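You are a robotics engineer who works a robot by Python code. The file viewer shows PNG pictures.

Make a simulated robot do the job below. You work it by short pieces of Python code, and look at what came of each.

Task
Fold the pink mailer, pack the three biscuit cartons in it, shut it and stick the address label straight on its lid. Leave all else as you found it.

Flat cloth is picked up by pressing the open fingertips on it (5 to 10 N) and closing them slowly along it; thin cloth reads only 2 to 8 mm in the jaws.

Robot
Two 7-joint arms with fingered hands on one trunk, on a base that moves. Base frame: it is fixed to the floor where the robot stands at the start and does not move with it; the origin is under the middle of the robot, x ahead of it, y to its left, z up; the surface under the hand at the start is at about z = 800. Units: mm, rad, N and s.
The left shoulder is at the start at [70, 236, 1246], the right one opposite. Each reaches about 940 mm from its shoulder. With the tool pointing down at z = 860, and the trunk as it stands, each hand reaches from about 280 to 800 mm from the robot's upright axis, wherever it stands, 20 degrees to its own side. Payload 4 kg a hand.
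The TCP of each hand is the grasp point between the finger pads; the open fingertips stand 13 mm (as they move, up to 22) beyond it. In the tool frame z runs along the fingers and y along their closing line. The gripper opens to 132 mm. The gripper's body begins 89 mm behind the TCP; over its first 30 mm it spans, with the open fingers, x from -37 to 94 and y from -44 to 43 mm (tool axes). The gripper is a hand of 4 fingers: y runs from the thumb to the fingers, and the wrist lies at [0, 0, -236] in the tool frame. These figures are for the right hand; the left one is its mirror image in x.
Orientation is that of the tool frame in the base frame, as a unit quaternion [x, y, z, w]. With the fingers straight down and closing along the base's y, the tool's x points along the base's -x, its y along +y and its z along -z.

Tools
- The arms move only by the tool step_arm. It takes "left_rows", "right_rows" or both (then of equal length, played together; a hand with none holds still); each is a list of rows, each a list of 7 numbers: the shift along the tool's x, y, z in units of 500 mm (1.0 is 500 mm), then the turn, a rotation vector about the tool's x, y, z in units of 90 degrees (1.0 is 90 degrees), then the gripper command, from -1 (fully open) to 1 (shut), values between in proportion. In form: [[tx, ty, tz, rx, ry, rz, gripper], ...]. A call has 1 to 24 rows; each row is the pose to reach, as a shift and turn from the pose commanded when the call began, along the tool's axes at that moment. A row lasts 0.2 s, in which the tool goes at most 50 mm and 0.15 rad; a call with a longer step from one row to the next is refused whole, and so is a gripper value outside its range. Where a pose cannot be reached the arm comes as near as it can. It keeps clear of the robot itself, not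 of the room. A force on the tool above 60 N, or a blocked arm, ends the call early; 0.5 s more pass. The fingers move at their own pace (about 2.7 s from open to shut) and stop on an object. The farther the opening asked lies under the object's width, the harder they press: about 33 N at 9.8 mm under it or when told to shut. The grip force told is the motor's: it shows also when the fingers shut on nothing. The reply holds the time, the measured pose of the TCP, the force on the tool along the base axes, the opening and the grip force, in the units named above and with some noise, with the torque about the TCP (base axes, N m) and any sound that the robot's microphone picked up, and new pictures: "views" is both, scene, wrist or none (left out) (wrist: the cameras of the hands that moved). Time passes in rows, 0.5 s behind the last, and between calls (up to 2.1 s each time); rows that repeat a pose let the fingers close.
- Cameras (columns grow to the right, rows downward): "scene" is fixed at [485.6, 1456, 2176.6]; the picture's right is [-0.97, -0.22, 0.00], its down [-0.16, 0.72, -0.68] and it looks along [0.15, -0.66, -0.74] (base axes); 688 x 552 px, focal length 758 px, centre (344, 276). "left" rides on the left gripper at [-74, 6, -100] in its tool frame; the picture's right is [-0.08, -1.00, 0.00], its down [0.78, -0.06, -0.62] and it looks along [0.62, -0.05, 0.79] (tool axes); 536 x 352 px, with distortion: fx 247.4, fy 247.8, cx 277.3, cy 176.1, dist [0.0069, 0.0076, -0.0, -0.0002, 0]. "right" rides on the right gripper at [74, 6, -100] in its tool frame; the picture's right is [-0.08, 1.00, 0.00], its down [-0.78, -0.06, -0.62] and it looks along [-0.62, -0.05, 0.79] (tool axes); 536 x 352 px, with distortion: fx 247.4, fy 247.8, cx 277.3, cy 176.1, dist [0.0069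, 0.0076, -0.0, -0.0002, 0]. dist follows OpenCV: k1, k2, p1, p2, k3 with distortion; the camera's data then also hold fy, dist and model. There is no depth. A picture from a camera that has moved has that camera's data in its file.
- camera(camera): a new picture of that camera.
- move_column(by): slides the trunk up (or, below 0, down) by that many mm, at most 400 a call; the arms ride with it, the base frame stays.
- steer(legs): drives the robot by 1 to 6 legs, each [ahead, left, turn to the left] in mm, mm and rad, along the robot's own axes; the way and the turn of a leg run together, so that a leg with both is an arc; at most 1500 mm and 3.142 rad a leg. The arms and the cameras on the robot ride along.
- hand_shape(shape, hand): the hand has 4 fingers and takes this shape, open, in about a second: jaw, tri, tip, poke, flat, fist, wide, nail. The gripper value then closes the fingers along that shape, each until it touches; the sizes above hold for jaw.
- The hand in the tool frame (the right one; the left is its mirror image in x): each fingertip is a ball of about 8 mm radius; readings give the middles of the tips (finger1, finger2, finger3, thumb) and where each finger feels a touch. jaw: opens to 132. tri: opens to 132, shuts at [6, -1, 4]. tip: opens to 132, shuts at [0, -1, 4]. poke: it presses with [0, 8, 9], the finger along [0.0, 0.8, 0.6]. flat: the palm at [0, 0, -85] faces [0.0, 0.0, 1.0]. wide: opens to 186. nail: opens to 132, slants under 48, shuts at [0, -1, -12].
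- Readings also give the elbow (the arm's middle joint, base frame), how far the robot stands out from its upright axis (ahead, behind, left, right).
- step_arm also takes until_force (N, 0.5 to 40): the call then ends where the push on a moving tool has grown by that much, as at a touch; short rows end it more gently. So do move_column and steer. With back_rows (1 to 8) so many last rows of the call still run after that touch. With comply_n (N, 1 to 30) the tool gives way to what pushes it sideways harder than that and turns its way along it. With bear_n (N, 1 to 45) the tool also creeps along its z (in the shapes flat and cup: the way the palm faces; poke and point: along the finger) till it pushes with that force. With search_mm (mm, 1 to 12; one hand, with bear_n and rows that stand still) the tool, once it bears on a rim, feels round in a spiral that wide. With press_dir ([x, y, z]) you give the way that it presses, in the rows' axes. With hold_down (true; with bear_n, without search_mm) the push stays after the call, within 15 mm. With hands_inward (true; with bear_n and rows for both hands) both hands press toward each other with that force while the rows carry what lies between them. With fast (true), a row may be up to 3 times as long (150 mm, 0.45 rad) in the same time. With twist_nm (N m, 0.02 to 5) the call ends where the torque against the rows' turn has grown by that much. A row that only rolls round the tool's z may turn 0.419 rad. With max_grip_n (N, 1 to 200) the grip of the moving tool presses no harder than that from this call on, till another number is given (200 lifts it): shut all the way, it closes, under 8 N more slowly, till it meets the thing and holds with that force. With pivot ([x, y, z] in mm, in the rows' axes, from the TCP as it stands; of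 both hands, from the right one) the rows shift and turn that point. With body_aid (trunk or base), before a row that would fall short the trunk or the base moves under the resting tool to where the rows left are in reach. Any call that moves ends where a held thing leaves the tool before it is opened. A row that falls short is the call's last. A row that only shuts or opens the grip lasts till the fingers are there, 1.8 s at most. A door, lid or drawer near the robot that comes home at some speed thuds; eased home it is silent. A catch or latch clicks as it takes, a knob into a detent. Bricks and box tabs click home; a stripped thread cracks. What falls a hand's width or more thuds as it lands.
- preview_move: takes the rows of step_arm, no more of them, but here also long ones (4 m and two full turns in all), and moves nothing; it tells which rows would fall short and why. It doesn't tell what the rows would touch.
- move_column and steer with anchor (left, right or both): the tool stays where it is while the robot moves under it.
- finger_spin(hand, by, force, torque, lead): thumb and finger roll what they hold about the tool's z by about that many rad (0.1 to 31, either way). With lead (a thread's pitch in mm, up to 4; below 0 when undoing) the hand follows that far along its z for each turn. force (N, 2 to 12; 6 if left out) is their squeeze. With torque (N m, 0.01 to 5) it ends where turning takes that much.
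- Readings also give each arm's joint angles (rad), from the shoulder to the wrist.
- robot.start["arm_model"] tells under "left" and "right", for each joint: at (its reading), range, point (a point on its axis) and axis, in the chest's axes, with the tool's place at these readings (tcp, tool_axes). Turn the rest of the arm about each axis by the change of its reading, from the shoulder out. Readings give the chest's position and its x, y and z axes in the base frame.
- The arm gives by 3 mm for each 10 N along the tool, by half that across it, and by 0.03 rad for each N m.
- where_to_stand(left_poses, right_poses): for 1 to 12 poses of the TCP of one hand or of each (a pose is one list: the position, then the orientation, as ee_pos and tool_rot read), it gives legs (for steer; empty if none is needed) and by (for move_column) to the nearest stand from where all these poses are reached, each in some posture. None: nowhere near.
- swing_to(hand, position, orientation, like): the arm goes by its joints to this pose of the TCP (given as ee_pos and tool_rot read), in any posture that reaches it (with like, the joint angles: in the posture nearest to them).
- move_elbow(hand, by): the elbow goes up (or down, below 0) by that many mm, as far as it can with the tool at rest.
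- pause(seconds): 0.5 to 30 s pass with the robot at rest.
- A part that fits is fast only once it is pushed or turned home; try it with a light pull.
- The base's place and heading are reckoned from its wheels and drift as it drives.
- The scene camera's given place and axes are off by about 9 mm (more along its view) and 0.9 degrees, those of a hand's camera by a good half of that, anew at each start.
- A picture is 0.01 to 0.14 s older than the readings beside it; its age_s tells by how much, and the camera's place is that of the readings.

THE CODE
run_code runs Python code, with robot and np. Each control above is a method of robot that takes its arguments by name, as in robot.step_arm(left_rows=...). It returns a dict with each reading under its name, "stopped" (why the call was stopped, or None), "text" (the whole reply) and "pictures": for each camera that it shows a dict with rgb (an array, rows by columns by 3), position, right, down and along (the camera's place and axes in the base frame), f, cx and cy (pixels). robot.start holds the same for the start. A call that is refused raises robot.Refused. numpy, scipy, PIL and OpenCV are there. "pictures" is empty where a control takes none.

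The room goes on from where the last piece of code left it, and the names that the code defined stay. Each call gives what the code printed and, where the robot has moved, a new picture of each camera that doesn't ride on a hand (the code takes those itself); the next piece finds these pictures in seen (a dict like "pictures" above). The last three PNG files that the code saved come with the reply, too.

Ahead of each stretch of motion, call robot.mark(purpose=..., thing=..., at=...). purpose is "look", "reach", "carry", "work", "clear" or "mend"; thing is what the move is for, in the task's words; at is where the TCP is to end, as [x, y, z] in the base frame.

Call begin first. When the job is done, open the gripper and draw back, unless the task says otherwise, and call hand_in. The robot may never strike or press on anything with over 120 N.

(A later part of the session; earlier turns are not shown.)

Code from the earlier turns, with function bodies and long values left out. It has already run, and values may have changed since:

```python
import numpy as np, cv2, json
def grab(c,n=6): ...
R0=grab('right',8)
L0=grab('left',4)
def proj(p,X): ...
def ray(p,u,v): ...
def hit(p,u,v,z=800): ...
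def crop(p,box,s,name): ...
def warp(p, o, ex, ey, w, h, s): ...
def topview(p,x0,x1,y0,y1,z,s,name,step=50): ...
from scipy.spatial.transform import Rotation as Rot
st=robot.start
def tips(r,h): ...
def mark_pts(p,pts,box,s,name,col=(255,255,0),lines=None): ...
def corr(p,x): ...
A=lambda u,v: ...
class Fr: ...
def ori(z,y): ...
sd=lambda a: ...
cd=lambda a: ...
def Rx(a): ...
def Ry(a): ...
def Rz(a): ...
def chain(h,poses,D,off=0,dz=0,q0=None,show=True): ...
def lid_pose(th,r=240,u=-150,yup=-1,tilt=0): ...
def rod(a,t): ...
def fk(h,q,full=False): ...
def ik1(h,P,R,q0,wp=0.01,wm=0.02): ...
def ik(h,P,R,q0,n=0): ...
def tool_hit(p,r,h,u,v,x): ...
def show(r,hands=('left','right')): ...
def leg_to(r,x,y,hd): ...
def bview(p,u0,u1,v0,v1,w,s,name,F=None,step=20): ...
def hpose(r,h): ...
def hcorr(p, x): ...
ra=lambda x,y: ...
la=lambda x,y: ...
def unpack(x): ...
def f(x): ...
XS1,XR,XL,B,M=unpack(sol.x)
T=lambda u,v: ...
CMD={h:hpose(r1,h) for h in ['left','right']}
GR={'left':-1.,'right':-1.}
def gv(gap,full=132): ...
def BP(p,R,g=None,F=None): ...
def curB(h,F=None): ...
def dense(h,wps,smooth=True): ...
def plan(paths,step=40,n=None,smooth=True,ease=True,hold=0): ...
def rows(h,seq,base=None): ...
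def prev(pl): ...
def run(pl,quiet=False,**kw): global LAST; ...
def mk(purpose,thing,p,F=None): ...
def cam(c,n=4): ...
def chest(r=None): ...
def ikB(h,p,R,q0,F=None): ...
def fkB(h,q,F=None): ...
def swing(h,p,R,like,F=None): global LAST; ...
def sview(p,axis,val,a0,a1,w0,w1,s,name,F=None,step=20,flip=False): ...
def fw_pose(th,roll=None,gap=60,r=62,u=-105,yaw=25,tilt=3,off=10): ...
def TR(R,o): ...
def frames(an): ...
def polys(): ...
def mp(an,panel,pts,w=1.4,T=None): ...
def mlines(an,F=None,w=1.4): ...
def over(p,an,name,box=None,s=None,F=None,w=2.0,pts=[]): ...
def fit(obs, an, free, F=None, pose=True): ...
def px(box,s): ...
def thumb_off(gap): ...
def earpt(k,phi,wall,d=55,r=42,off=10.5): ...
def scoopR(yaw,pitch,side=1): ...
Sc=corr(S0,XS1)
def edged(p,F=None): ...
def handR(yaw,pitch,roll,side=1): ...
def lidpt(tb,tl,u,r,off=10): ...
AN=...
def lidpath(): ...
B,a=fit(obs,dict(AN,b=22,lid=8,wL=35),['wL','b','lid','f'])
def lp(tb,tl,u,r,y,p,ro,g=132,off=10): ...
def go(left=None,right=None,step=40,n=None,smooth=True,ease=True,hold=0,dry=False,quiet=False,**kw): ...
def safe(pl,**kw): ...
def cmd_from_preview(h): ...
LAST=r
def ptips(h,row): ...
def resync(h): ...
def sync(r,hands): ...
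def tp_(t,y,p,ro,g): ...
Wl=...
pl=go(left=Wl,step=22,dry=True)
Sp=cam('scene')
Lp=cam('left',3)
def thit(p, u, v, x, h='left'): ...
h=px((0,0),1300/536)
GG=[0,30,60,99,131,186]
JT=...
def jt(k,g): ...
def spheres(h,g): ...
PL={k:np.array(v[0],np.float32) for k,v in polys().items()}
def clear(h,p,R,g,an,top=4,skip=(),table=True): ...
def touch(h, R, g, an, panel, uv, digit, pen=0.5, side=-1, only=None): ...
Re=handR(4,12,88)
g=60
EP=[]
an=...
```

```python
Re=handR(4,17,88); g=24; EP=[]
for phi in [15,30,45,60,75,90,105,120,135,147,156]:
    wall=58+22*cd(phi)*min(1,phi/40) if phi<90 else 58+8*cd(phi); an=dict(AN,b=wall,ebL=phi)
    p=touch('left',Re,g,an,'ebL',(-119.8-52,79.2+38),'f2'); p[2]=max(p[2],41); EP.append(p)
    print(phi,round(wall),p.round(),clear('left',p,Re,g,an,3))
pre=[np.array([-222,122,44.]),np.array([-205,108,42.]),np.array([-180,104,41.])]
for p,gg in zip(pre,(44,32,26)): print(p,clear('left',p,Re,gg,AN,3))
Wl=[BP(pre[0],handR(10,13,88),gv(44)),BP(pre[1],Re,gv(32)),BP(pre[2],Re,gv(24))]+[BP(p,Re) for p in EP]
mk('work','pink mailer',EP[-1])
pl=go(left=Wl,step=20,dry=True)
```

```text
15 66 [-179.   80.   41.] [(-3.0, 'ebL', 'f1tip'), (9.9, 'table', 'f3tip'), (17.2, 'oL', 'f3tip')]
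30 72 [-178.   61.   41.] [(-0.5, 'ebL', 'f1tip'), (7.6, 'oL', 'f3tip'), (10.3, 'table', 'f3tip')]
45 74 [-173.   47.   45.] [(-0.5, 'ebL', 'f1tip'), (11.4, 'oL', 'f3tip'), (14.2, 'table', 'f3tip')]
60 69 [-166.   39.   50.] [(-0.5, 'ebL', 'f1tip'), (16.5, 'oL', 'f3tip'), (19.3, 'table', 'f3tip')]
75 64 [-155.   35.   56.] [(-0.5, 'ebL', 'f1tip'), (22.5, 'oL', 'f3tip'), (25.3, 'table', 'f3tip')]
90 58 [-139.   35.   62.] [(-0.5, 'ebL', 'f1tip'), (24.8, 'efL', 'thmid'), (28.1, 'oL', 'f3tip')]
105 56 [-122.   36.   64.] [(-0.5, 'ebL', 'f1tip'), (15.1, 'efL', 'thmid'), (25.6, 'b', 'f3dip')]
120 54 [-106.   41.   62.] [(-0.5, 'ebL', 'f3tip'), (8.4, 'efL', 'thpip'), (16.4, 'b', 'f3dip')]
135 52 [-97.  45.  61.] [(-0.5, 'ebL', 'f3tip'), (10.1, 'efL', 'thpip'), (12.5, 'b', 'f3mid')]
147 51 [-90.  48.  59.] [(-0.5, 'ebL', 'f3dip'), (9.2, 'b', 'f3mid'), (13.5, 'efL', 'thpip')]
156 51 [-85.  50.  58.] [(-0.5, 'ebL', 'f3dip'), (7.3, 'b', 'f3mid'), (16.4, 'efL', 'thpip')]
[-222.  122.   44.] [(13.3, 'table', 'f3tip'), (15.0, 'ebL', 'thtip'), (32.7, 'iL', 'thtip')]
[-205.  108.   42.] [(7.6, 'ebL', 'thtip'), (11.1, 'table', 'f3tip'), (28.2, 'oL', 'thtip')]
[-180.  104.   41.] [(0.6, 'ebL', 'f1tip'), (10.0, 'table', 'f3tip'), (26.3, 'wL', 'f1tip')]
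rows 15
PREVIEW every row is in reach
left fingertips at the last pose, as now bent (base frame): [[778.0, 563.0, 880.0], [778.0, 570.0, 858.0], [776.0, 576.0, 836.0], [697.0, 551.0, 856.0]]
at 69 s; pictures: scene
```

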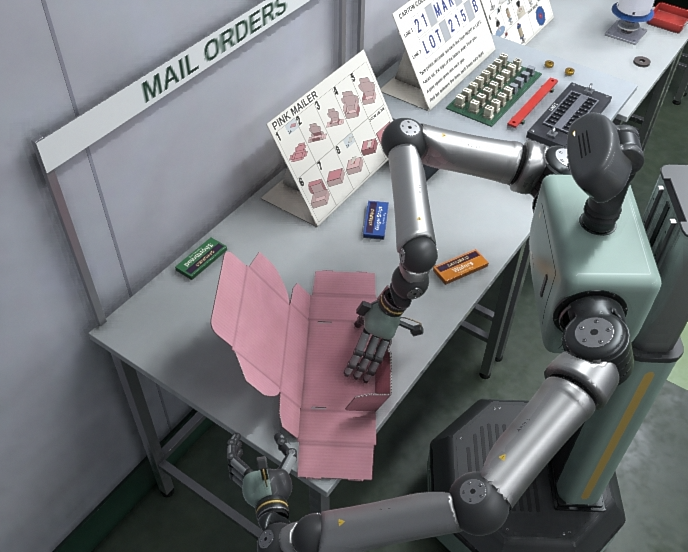

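```python
r=safe(pl); print(r['left_fingertips'])
Sp=cam('scene'); Lp=cam('left',3); an=dict(AN,b=51,ebL=154)
over(Sp,an,'c.png',(200,180,460,480)); over(Lp,an,'a.png')
```

```text
t 72.6 stopped: None
  left B [-89.5  52.   61.7] F [-11.5  -0.5   7. ] gap 24.5 gf 9.4 q [ 1.32  1.05 -1.62  1.55 -0.37  0.87  2.52]
  right B [ 35.5 -40.5  20. ] F [ 7.3  0.8 19.6] gap 131.3 gf 0.1 q [ 1.79  0.15 -1.78  1.98 -1.36 -0.32  1.84]
   left_touch: [-, [-5.3, 25.4, 13.4], -, [4.9, -19.4, -6.8]] | right_touch: [[28.1, 76.2, 13.3], -, -, [5.7, -84.3, 9.4]] | left joints allow a turn about the tool's z of: [5.934, -1.047]
   err left [-4.2  1.7  3.3] [0.1 0.1 0.9]
[[-23.2, 15.3, 3.8], [0.2, 25.0, 5.7], [22.2, 15.6, 4.4], [0.1, -20.1, 3.7]]
at 73 s; pictures: scene, c.png, a.png
```

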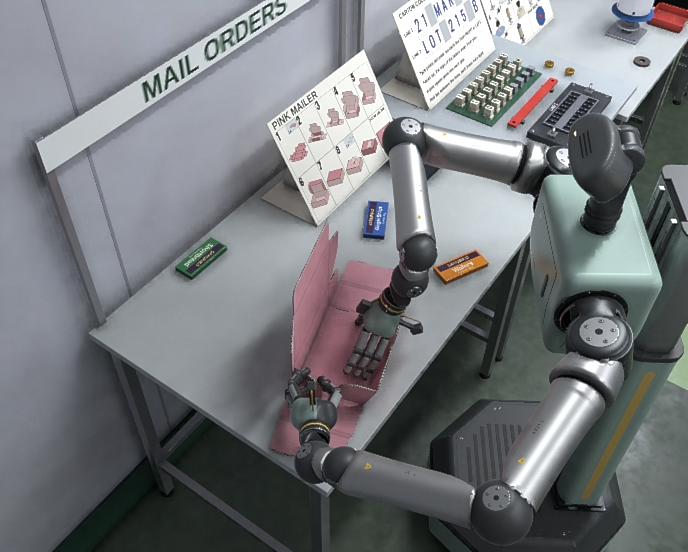

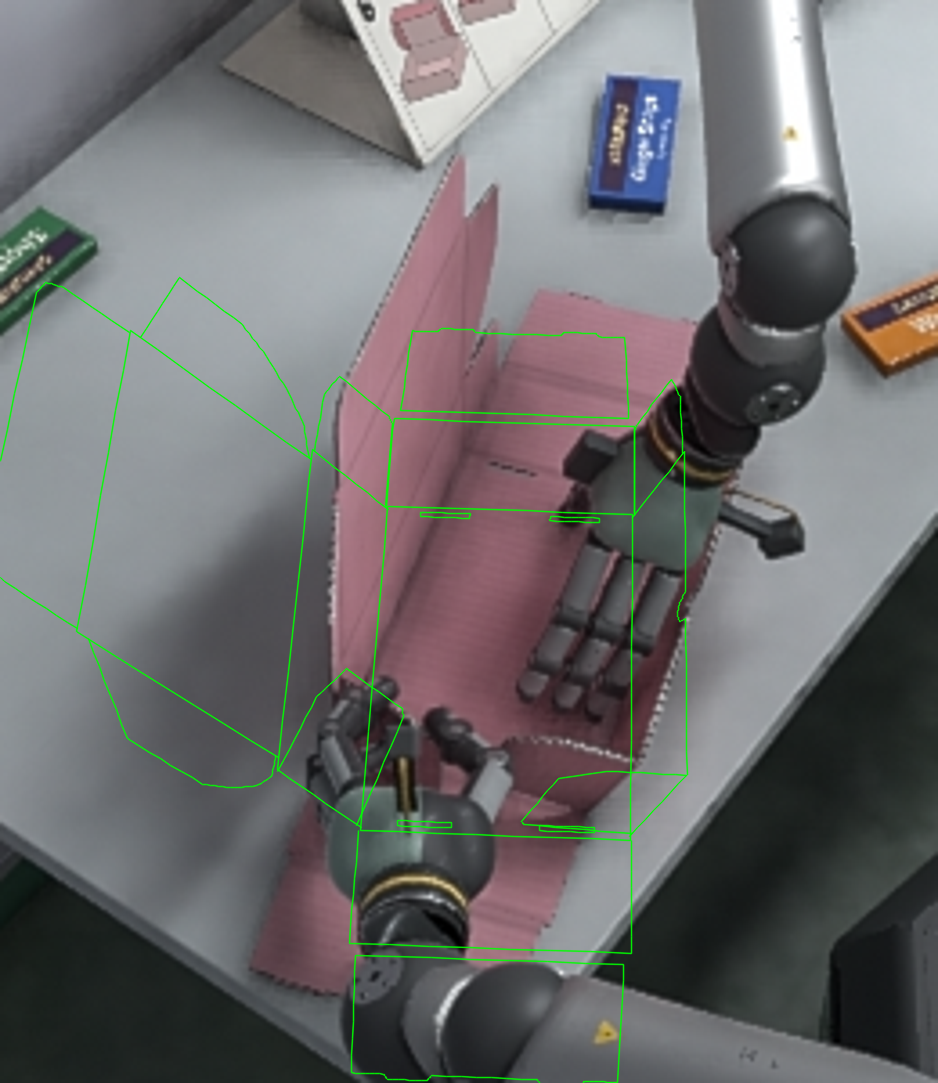

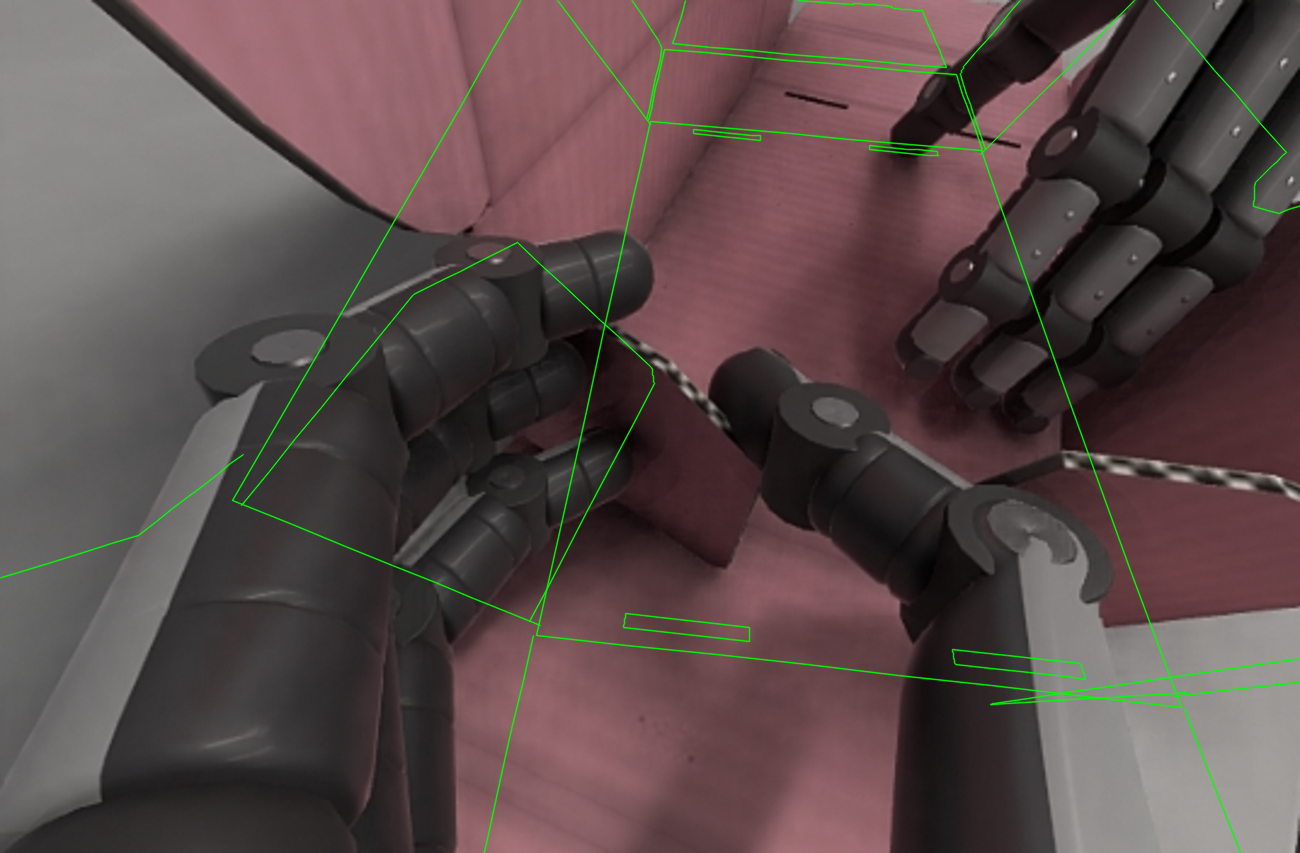

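```python
h=px((0,0),1300/536); q=px((200,180),1083/300)
Rq=cam('right',3)
obs=[(Lp,'base',(116.4,57.8),h(786,94)),(Lp,'base',(116.4,25.8),h(848,107)),(Lp,'base',(116.4,-57.8),h(1020,146)),(Sp,'base',(116.4,57.8),q(488,464)),(Sp,'base',(116.4,25.8),q(536,475)),(Sp,'iL',(-276.9,72.8),q(251,967)),(Sp,'iR',(276.9,72.8),q(537,290)),
(Sp,'wR',(177.3,277.7),q(497,184)),(Sp,'ebR',(194.3,136),q(494,319)),(Lp,'lid',(111.5,152.8),h(487,205)) ,(Sp,'f',(-119.8,-152.8),q(640,760)),(Lp,'ebL',(-194.3,84),h(722,566)),(Lp,'efL',(-169.8,-147.8),h(1063,458)),(Sp,'efL',(-194.3,-136),q(507,741))]
obs.pop(9); obs.append((Lp,'lid',(-111.5,152.8),h(487,205))); obs.pop(-2-1+0) if False else None
G=Fr(B.P([12,-5,0]),B.ang-np.radians(20))
Bq,a=fit(obs[:10],dict(AN,b=80,lid=0,f=66,ebL=50),['b','lid','f'],F=G); print(np.degrees(Bq.ang-B.ang),B.inv(Bq.c))
over(Sp,a,'c.png',(240,200,440,480),F=Bq); over(Lp,a,'a.png',F=Bq); over(Rq,a,'b.png',F=Bq)
```

```text
res [-0.3  0.1 -0.6  0.4 -0.9  0.2  0.9  0.3  0.6  0.4  0.4  0.5  1.2  0.3
  0.2 -0.8  0.1 -0.9  0.  -0. ]
shift [20.7  0.8  0. ] turn 4.53 {'b': 87.7, 'lid': 5.8, 'f': 67.6}
-15.471167989608407 [ 31.69353189 -11.32131678   0.        ]
at 73 s; pictures: c.png, a.png, b.png
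```

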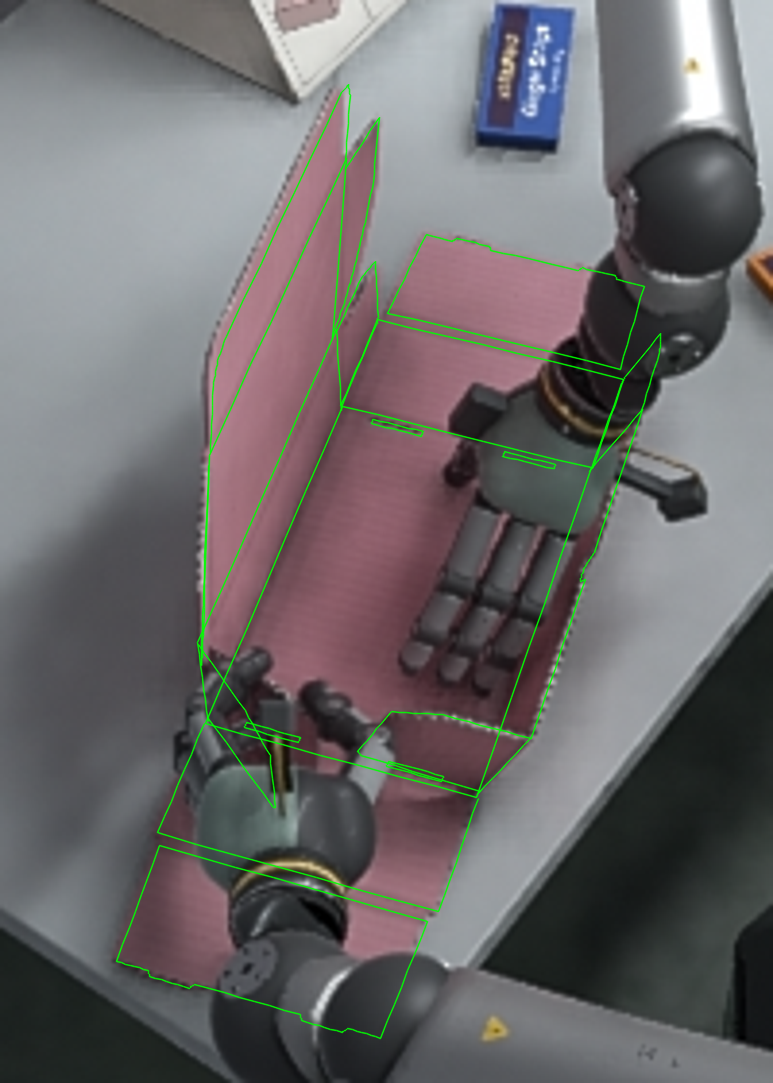

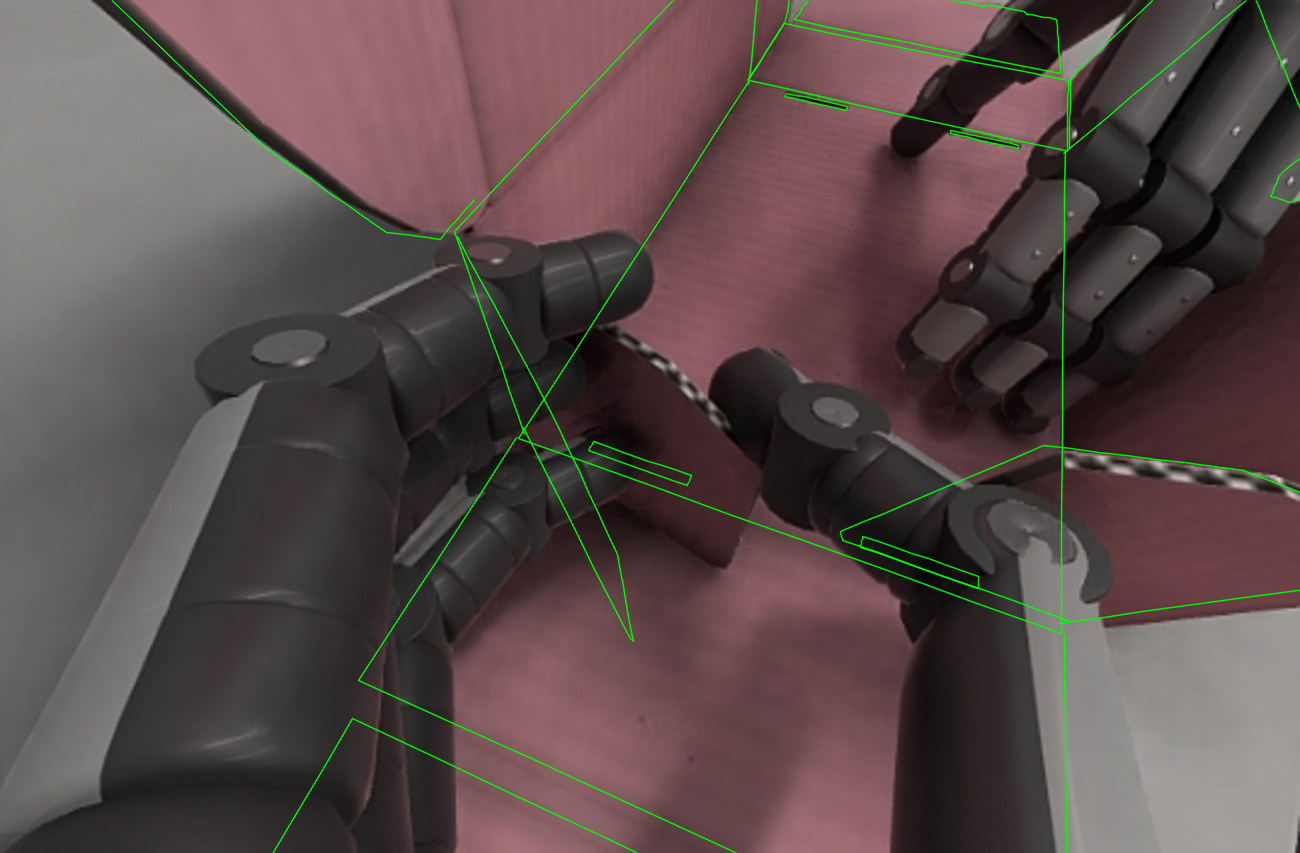

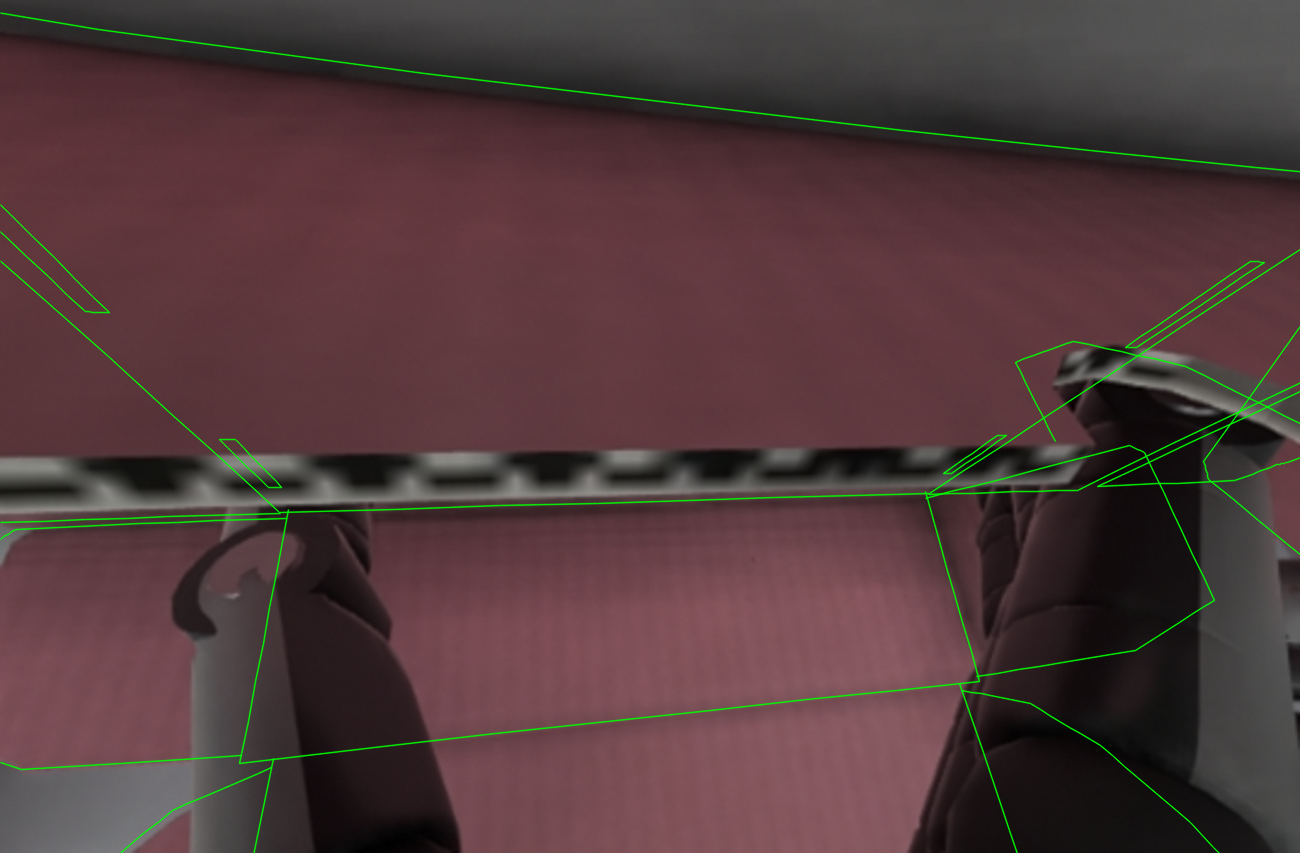

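```python
B=Bq; AN.update(f=67.5)
_,a=fit([(Lp,'ebL',(-194.3,84),h(722,566)),(Lp,'base',(116.4,57.8),h(786,94))],dict(AN,b=87.7,lid=3,ebL=65),['ebL'],pose=False)
pl_,Rl_=curB('left'); print(pl_.round(1),Rl_.round(2),B.inv(tips(LAST,'left')).round(), B.inv(tips(LAST,'right')).round())
pm=B.inv(hpose(LAST,'left')[0]); print(clear('left',pm,Rl_,24,a))
print({k:edged(p).tolist() for k,p in dict(baseFL=(-122,-79),inFL=(-277,-73),inBL=(-277,73),inFR=(277,-73)).items()})
for nm,t in dict(orange=hit(Sc,459,266,820),blue=hit(Sc,376,218,820),green=hit(Sc,201,256,820)).items(): print(nm,B.inv(t).round())
Re=handR(12,17,88)
for g in (44,56):
  for phi,wall in [(68,87),(80,82),(95,76),(110,72),(125,69),(140,66),(152,64)]:
    an=dict(AN,b=wall,ebL=phi)
    p=touch('left',Re,g,an,'ebL',(-119.8-48,79.2+36),'f2'); p[2]=max(p[2],41)
    nm,C,rad=spheres('left',g); X=p+C@Re.T; T=frames(an)['ebL']; Q=(X-T[:3,3])@T[:3,:3]
    e=np.array([max(0,-cv2.pointPolygonTest(PL['ebL'],(float(a_),float(b_)),True)) for a_,b_ in Q[:,:2]]); d=np.hypot(e,np.abs(Q[:,2]-1.4))-rad-1.4
    print(g,phi,wall,p.round(),clear('left',p,Re,g,an,3),'thumb-ear',round(min(x for x,n in zip(d,nm) if n[:2]=='th')))
```

```text
res [ 0.2  0.2 -0.3  0.1]
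shift [0. 0. 0.] turn -0.0 {'ebL': 73.0}
[-129.2   28.1   58.4] [[-0.29 -0.32  0.9 ]
 [-0.06  0.95  0.32]
 [-0.96  0.03 -0.29]] [[-129.   46.   83.]
 [-137.   54.   61.]
 [-141.   43.   40.]
 [-124.   11.   60.]] [[-53. -63.  10.]
 [-60. -44.  22.]
 [-65. -23.  31.]
 [ 85.  -5.  12.]]
[(-4.0, 'ebL', 'f2tip'), (2.3, 'wL', 'f1dip'), (4.8, 'efL', 'thmid'), (23.7, 'b', 'f1dist')]
{'baseFL': [-206.0, -56.0], 'inFL': [-57.0, -15.0], 'inBL': [-12.0, -154.0], 'inFR': [-584.0, -183.0]}
orange [ 324. -194.   20.]
blue [427.  47.  20.]
green [160. 422.  20.]
44 68 87 [-151.   12.   41.] [(-4.5, 'efL', 'thtip'), (-0.5, 'ebL', 'f1tip'), (7.5, 'oL', 'f3tip')] thumb-ear 20
44 80 82 [-143.   10.   44.] [(-9.0, 'efL', 'thtip'), (-0.5, 'ebL', 'f1tip'), (10.2, 'oL', 'f3tip')] thumb-ear 20
44 95 76 [-130.   10.   49.] [(-7.4, 'efL', 'thdip'), (-0.5, 'ebL', 'f1tip'), (15.1, 'oL', 'f3tip')] thumb-ear 23
44 110 72 [-115.   13.   51.] [(-7.5, 'efL', 'thmid'), (-0.5, 'ebL', 'f1tip'), (17.9, 'base', 'f3tip')] thumb-ear 27
44 125 69 [-100.   19.   52.] [(-10.5, 'efL', 'thpip'), (-0.5, 'ebL', 'f1tip'), (18.2, 'base', 'f3tip')] thumb-ear 31
44 140 66 [-89.  27.  51.] [(-10.1, 'efL', 'thprox'), (-0.5, 'ebL', 'f3tip'), (12.2, 'b', 'f3dip')] thumb-ear 38
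44 152 64 [-83.  33.  50.] [(-6.4, 'efL', 'thprox'), (-0.5, 'ebL', 'f3tip'), (7.2, 'b', 'f3dip')] thumb-ear 46
56 68 87 [-150.    6.   41.] [(-4.5, 'efL', 'thtip'), (-0.5, 'ebL', 'f1tip'), (7.7, 'oL', 'f3tip')] thumb-ear 32
56 80 82 [-142.    4.   43.] [(-8.9, 'efL', 'thtip'), (-0.5, 'ebL', 'f1tip'), (10.2, 'oL', 'f3tip')] thumb-ear 32
56 95 76 [-129.    4.   48.] [(-7.1, 'efL', 'thdip'), (-0.5, 'ebL', 'f1tip'), (15.1, 'oL', 'f3tip')] thumb-ear 34
56 110 72 [-114.    7.   51.] [(-8.2, 'efL', 'thmid'), (-0.5, 'ebL', 'f1tip'), (17.9, 'base', 'f3tip')] thumb-ear 38
56 125 69 [-98.  13.  52.] [(-10.5, 'efL', 'thpip'), (-0.5, 'ebL', 'f1tip'), (18.2, 'base', 'f3tip')] thumb-ear 41
56 140 66 [-88.  21.  51.] [(-9.2, 'efL', 'thprox'), (-0.5, 'ebL', 'f3tip'), (13.6, 'b', 'f3dip')] thumb-ear 48
56 152 64 [-82.  27.  49.] [(-7.5, 'efL', 'thprox'), (-0.5, 'ebL', 'f3tip'), (8.7, 'b', 'f3dip')] thumb-ear 56
at 73 s; pictures: none, as the robot has not moved
```

```python
Re=handR(2,15,88); g=22; EP=[]
def thumb_ear(p,R,g,an,k='ebL',h='left',dig='th'):
    nm,C,rad=spheres(h,g); X=p+C@R.T; T=frames(an)[k]; Q=(X-T[:3,3])@T[:3,:3]
    e=np.array([max(0,-cv2.pointPolygonTest(PL[k],(float(a_),float(b_)),True)) for a_,b_ in Q[:,:2]]); d=np.hypot(e,np.abs(Q[:,2]-1.4))-rad-1.4
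    return round(min(x for x,n in zip(d,nm) if n.startswith(dig)))
for phi,wall,d in [(68,87,54),(84,84,54),(100,78,56),(116,72,57),(130,67,57),(143,63,57),(154,61,57)]:
    an=dict(AN,b=wall,ebL=phi)
    p=touch('left',Re,g,an,'ebL',(-119.8-d,79.2+35),'f2'); p[2]=max(p[2],44); EP.append(p)
    print(phi,wall,p.round(),clear('left',p,Re,g,an,3),'thumb-ear',thumb_ear(p,Re,g,an))
mk('mend','pink mailer',EP[2])
r=go(left=[BP([-139,21,54],handR(12,16,88),gv(24)),BP(EP[0]+[2,0,3],handR(6,15,88),gv(22)),BP(EP[1],Re),BP(EP[2],Re)],step=14)
Sp=cam('scene'); Lp=cam('left',3); an=dict(AN,b=78,ebL=100)
over(Sp,an,'c.png',(240,200,440,480)); over(Lp,an,'a.png')
```

```text
68 87 [-159.   18.   44.] [(-0.6, 'ebL', 'f1tip'), (10.0, 'oL', 'f3tip'), (12.8, 'table', 'f3tip')] thumb-ear 6
84 84 [-145.   12.   44.] [(-0.5, 'ebL', 'f1tip'), (0.1, 'efL', 'thtip'), (10.0, 'oL', 'f3tip')] thumb-ear 11
100 78 [-128.   11.   48.] [(-3.2, 'efL', 'thdist'), (-0.5, 'ebL', 'f1tip'), (14.3, 'oL', 'f3tip')] thumb-ear 18
116 72 [-109.   17.   53.] [(-6.1, 'efL', 'thmid'), (-0.5, 'ebL', 'f1tip'), (18.7, 'base', 'f3tip')] thumb-ear 21
130 67 [-96.  27.  54.] [(-8.7, 'efL', 'thpip'), (-0.5, 'ebL', 'f3tip'), (14.7, 'b', 'f3mid')] thumb-ear 25
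143 63 [-89.  33.  55.] [(-0.8, 'efL', 'thpip'), (-0.5, 'ebL', 'f3dip'), (10.1, 'b', 'f3mid')] thumb-ear 34
154 61 [-83.  37.  55.] [(-0.5, 'ebL', 'f3dip'), (5.9, 'efL', 'thpip'), (6.9, 'b', 'f3mid')] thumb-ear 43
t 75.7 stopped: stopped in row 10 (left hand): the held thing left the tool; the commanded pose is now the measured one
  left B [-136.    14.3   54.7] F [-1.4  0.4  3.3] gap 20.6 gf 0.0 q [ 1.44  0.87 -1.82  1.27 -0.48  1.26  2.28]
  right B [ 11.5 -28.   21.4] F [ 0.7 -0.4  6.7] gap 131.6 gf 0.0 q [ 1.8   0.13 -1.78  1.97 -1.38 -0.3   1.84]
   left_touch: [[-17.7, 17.4, 14.6], [-5.3, 16.2, 14.9], -, -] | right_touch: [[27.0, 75.8, 12.1], -, -, [6.2, -79.2, 12.7]] | left joints allow a turn about the tool's z of: [6.283, -1.396] | stopped in row 10 (left hand): the held thing left the tool; the commanded pose is now the measured one
   err left [-0.4 -0.2  0.6] [ 0.2 -0.2  0.2]
at 76 s; pictures: scene, c.png, a.png
```

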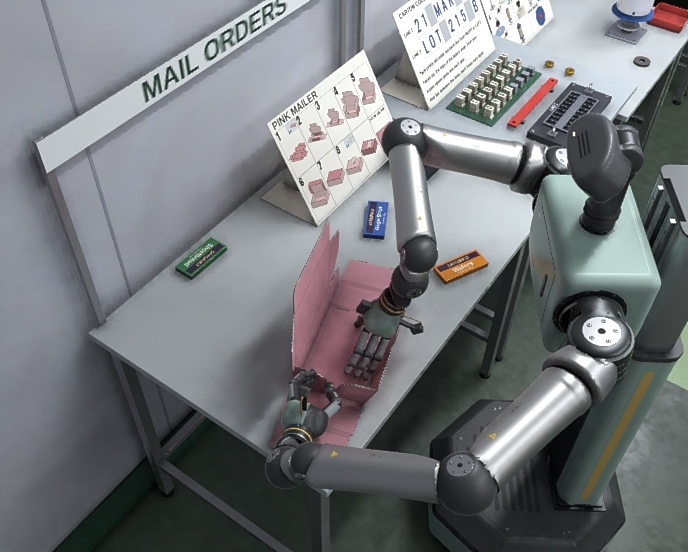

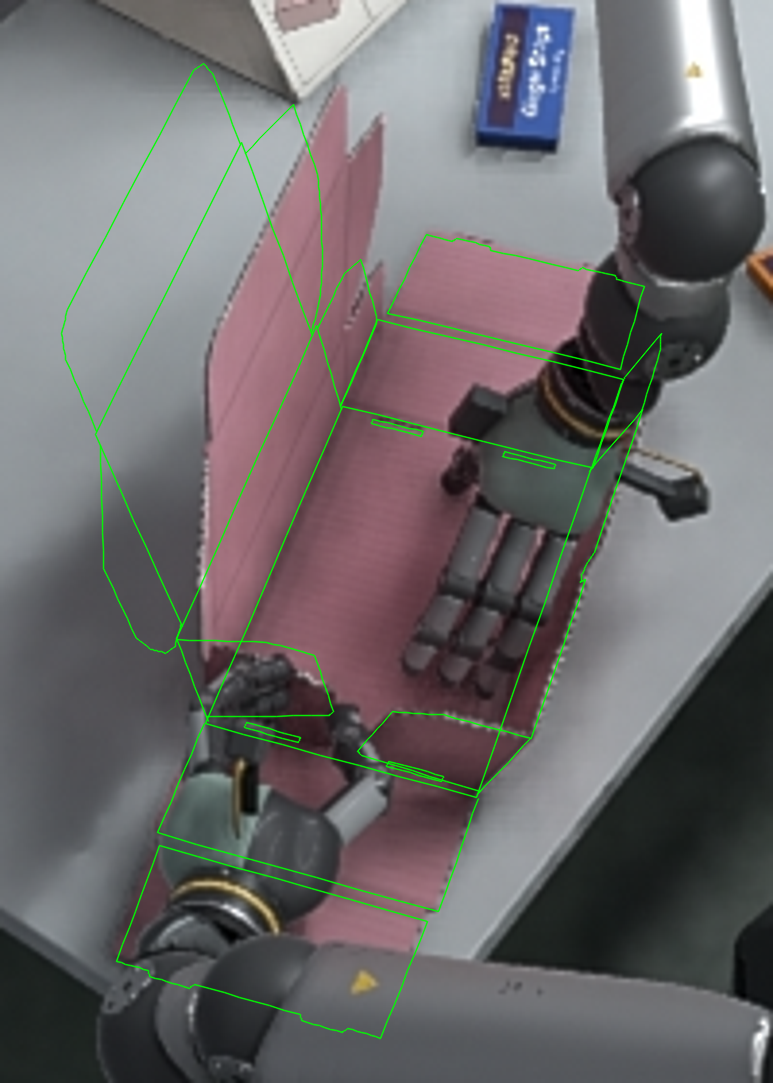

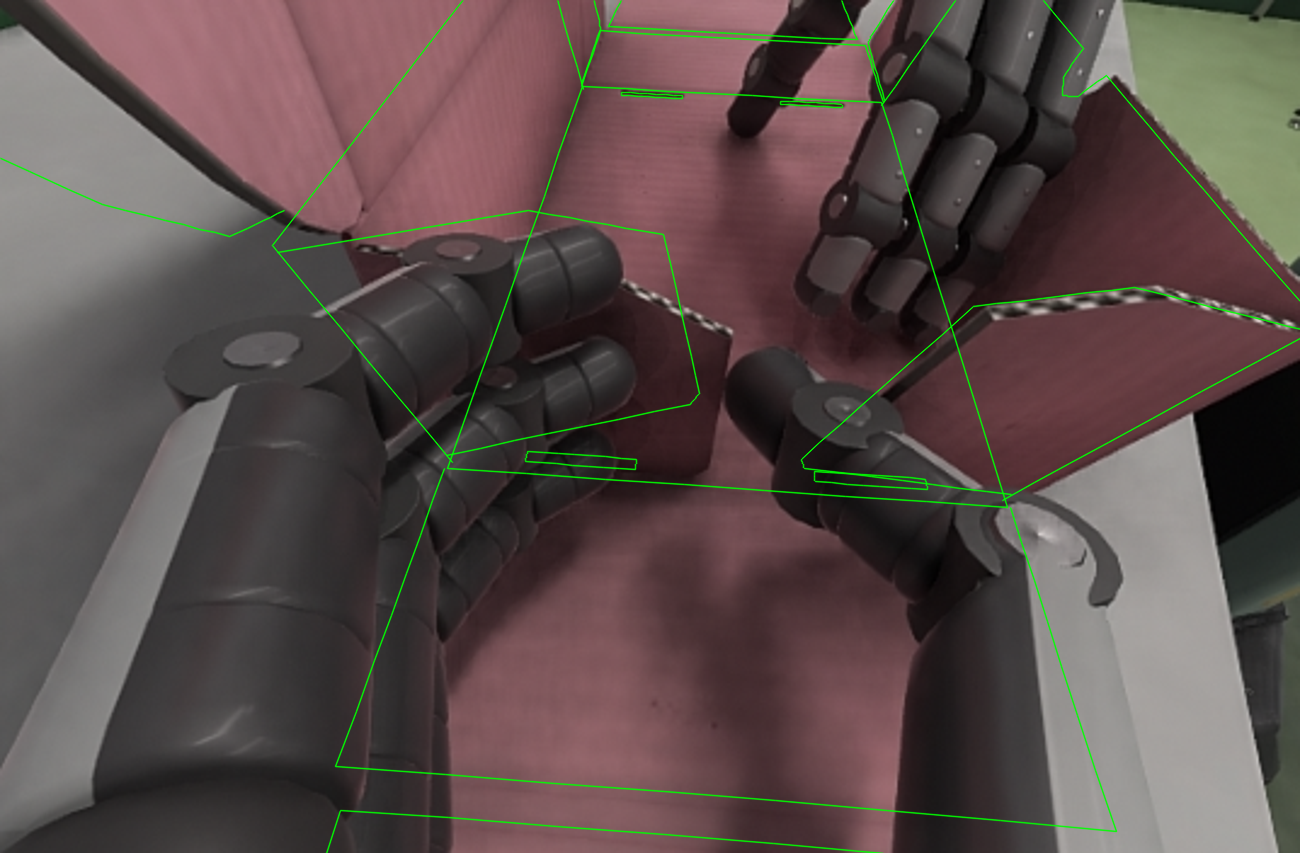

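```python
resync('right'); print(curB('right')[0],curB('left')[0])
EP=[]
for phi,wall,d in [(106,87,52),(120,85,52),(134,79,53),(146,72,55),(155,67,56)]:
    an=dict(AN,b=wall,ebL=phi)
    p=touch('left',Re,g,an,'ebL',(-119.8-d,79.2+42),'f2',only=('f2','f3')); p[2]=max(p[2],55); EP.append(p)
    print(phi,wall,p.round(),clear('left',p,Re,g,an,3),'thumb-ear',thumb_ear(p,Re,g,an))
pr,Rr=curB('right'); pr=pr.copy(); pr[2]=12.5
mk('work','pink mailer',EP[-1])
pl=plan({'left':[BP(p,Re,gv(22)) for p in EP]},step=12); pl['right']=[(B.P(pr),CMD['right'][1],-1.)]*len(pl['left'])
r=safe(pl)
Sp=cam('scene'); Lp=cam('left',3); an=dict(AN,b=67,ebL=155)
over(Sp,an,'c.png',(240,200,440,480)); over(Lp,an,'a.png')
```

```text
[  9.58275823 -28.09820434  19.30131786] [-135.61530796   14.45454539   54.1011149 ]
106 87 [-119.   10.   55.] [(-5.0, 'efL', 'thmid'), (-1.8, 'ebL', 'f1tip'), (9.4, 'wL', 'f1pip')] thumb-ear 15
120 85 [-106.   14.   55.] [(-8.8, 'efL', 'thmid'), (-1.5, 'ebL', 'f1tip'), (5.9, 'wL', 'f1pip')] thumb-ear 21
134 79 [-95.  23.  55.] [(-10.5, 'efL', 'thpip'), (-0.1, 'ebL', 'f2dip'), (7.4, 'wL', 'f1pip')] thumb-ear 28
146 72 [-88.  30.  56.] [(-2.1, 'efL', 'thpip'), (-0.5, 'ebL', 'f3dip'), (7.4, 'b', 'f3mid')] thumb-ear 38
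155 67 [-83.  36.  58.] [(-0.5, 'ebL', 'f3dip'), (5.4, 'b', 'f3mid'), (6.0, 'efL', 'thpip')] thumb-ear 45
t 77.7 stopped: None
  left B [-82.6  36.4  57.3] F [-1.8 -0.4  0.1] gap 23.3 gf 0.0 q [ 1.42  0.78 -1.75  1.27 -0.5   1.18  2.33]
  right B [  8.4 -27.8  19.5] F [ 0.5 -0.1 16.2] gap 131.3 gf 0.0 q [ 1.82  0.13 -1.81  1.97 -1.34 -0.3   1.84]
   left_touch: [-, -, [28.5, 24.9, 10.0], [3.6, -59.1, -40.1]] | right_touch: [[27.0, 81.2, 10.6], -, -, [5.3, -85.2, 9.4]] | left joints allow a turn about the tool's z of: [6.283, -1.396] | right joints allow a turn about the tool's z of: [1.222, -5.061]
   err left [ 0.3  0.4 -0.6] [ 0.1 -0.2 -0. ]
   err right [-1.1  0.3  7. ] [0.  0.1 0.1]
at 78 s; pictures: scene, c.png, a.png
```

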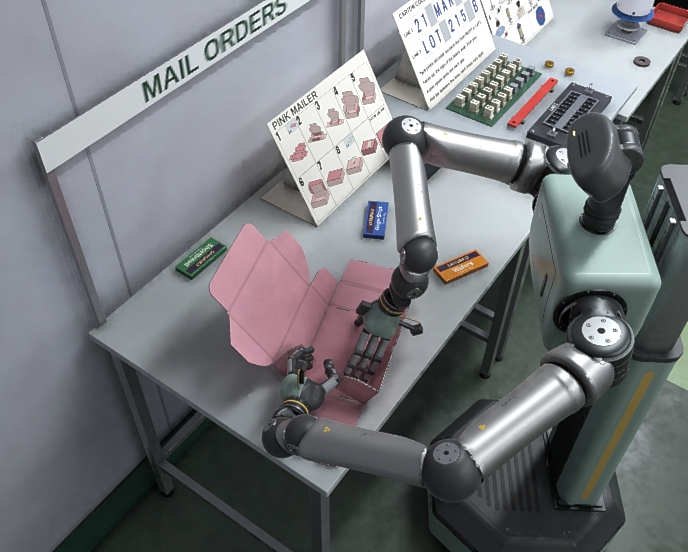

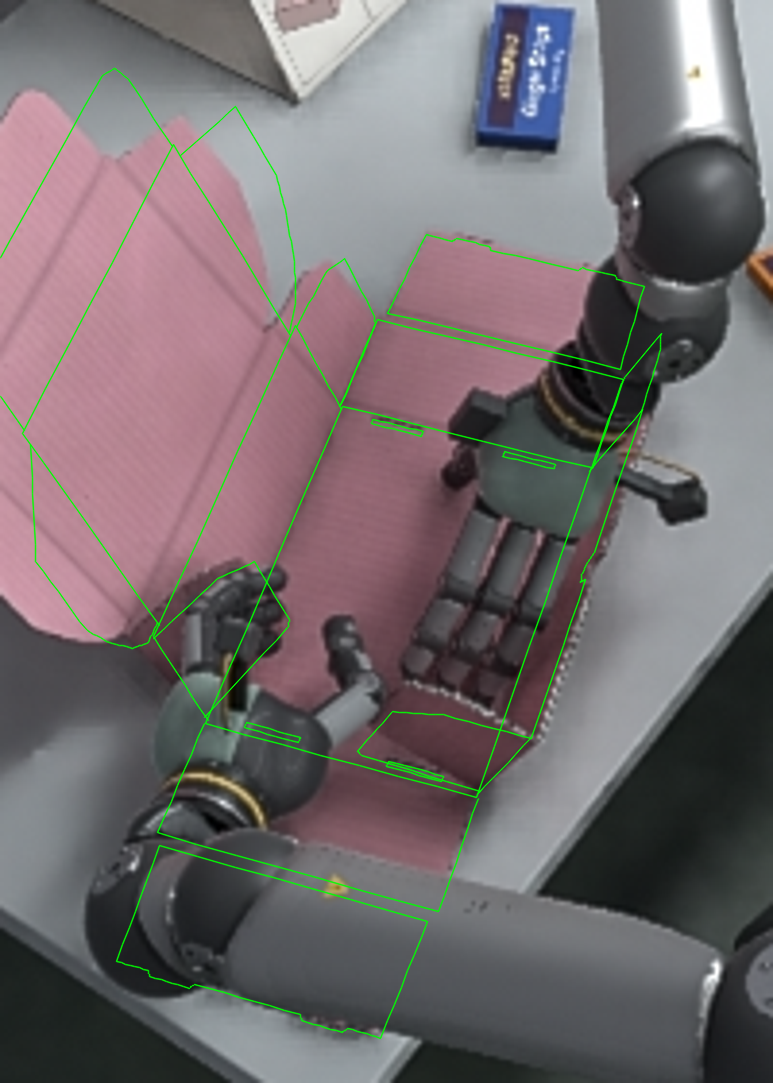

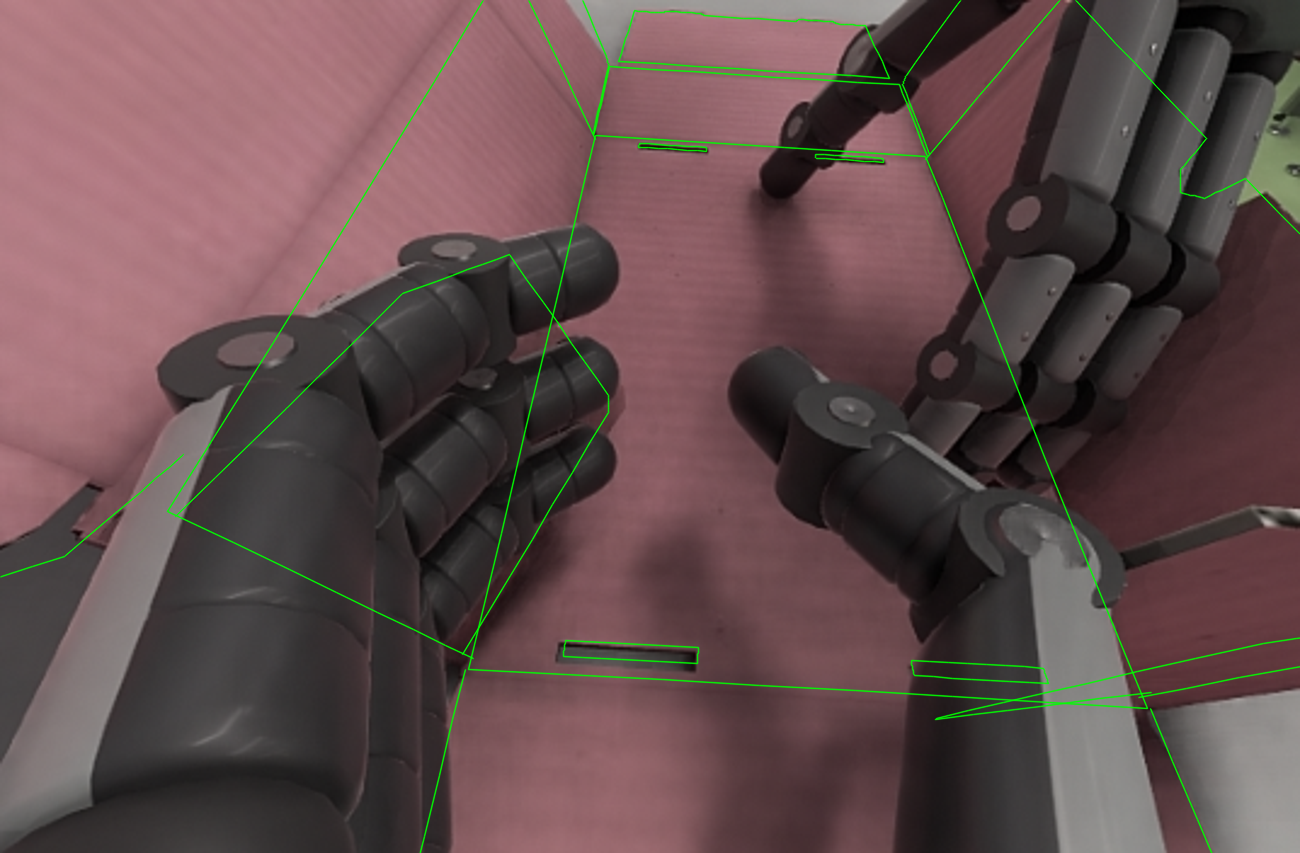

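```python
h=px((0,0),1300/536); q=px((240,200),1083/280)
B,a=fit([(Lp,'ebL',(-194.3,84),h(623,408)),(Lp,'base',(116.4,57.8),h(638,146)),(Lp,'base',(116.4,-57.8),h(885,160)),(Lp,'base',(-116.4,57.8),h(558,653)),(Lp,'base',(-116.4,25.8),h(697,661)),(Lp,'lid',(-111.5,152.8),h(97,488)),(Sp,'ebR',(194.3,136),q(326,261)),(Sp,'wR',(177.3,277.7),q(181,116))],dict(AN,b=53,ebL=140),['ebL','b','lid'])
an=dict(a,b=52,ebL=153); p=touch('left',Re,g,an,'ebL',(-119.8-57,79.2+40),'f2',only=('f2','f3')); print(p,curB('left')[0],clear('left',p,Re,g,an))
```

```text
res [ 2.2 -4.7 -0.1  0.2 -0.7  1.3 -2.8  0.7 -4.6  1.1  3.7  3.1 -0.5  0.7
  0.   0.8]
shift [-2.4  1.5  0. ] turn -0.62 {'ebL': 138.5, 'b': 51.3, 'lid': 3.2}
[-83.88604091  47.98587404  62.23876239] [-80.86946512  33.56703029  57.91936397] [(-0.5, 'ebL', 'f3dip'), (8.5, 'b', 'f3mid'), (15.9, 'efL', 'thpip'), (17.8, 'wL', 'f2pip')]
at 78 s; pictures: none, as the robot has not moved
```

```python
pl_,Rl_=curB('left')
r=go(left=[BP(pl_+[-1,13,3],Rl_)],n=2,hold=1,quiet=True)
Rw0=handR(-12,17,90)
mk('reach','pink mailer',[-178,33,42])
r=go(left=[BP([-110,30,60],Rl_),BP([-150,27,54],handR(-4,16,89),gv(50)),BP([-178,33,42],Rw0,gv(100))],step=22)
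r=robot.hand_shape(shape='wide',hand='left'); LAST=r; GR['left']=-1.; show(r); print(r['left_fingertips'])
Sp=cam('scene'); Lp=cam('left',3); an=dict(AN,b=56,ebL=82)
over(Sp,an,'c.png',(220,200,440,500)); over(Lp,an,'a.png')
```

```text
t 80.7 stopped: None
  left B [-178.5   33.4   41.6] F [-0.5 -0.3  0.4] gap 61.1 gf 0.1 q [ 1.5   0.46 -2.24  0.6  -0.36  1.85  2.21]
  right B [ 11.5 -29.2  19.7] F [ 2.1  0.7 16.8] gap 131.8 gf 0.0 q [ 1.82  0.13 -1.81  1.97 -1.34 -0.3   1.84]
   right_touch: [[27.4, 81.1, 11.9], -, -, [6.2, -85.0, 9.5]] | left joints allow a turn about the tool's z of: [6.283, -1.047]
   err left [-0.5  0.4 -0.4] [-0.1  0.1  0.3]
t 81.8 stopped: None
  left B [-178.4   33.5   41.5] F [-0.4 -0.1 -1.2] gap 155.2 gf 0.1 q [ 1.5   0.46 -2.24  0.6  -0.36  1.84  2.21]
  right B [ 11.5 -29.2  19.6] F [ 1.1  0.8 16. ] gap 131.9 gf 0.0 q [ 1.82  0.13 -1.81  1.97 -1.34 -0.3   1.85]
   right_touch: [[26.6, 81.6, 9.9], -, -, [5.6, -84.9, 10.6]]
[[-22.6, 101.1, -10.6], [0.2, 101.4, -12.4], [23.0, 99.6, -10.9], [0.0, -100.1, -12.4]]
at 82 s; pictures: scene, c.png, a.png
```

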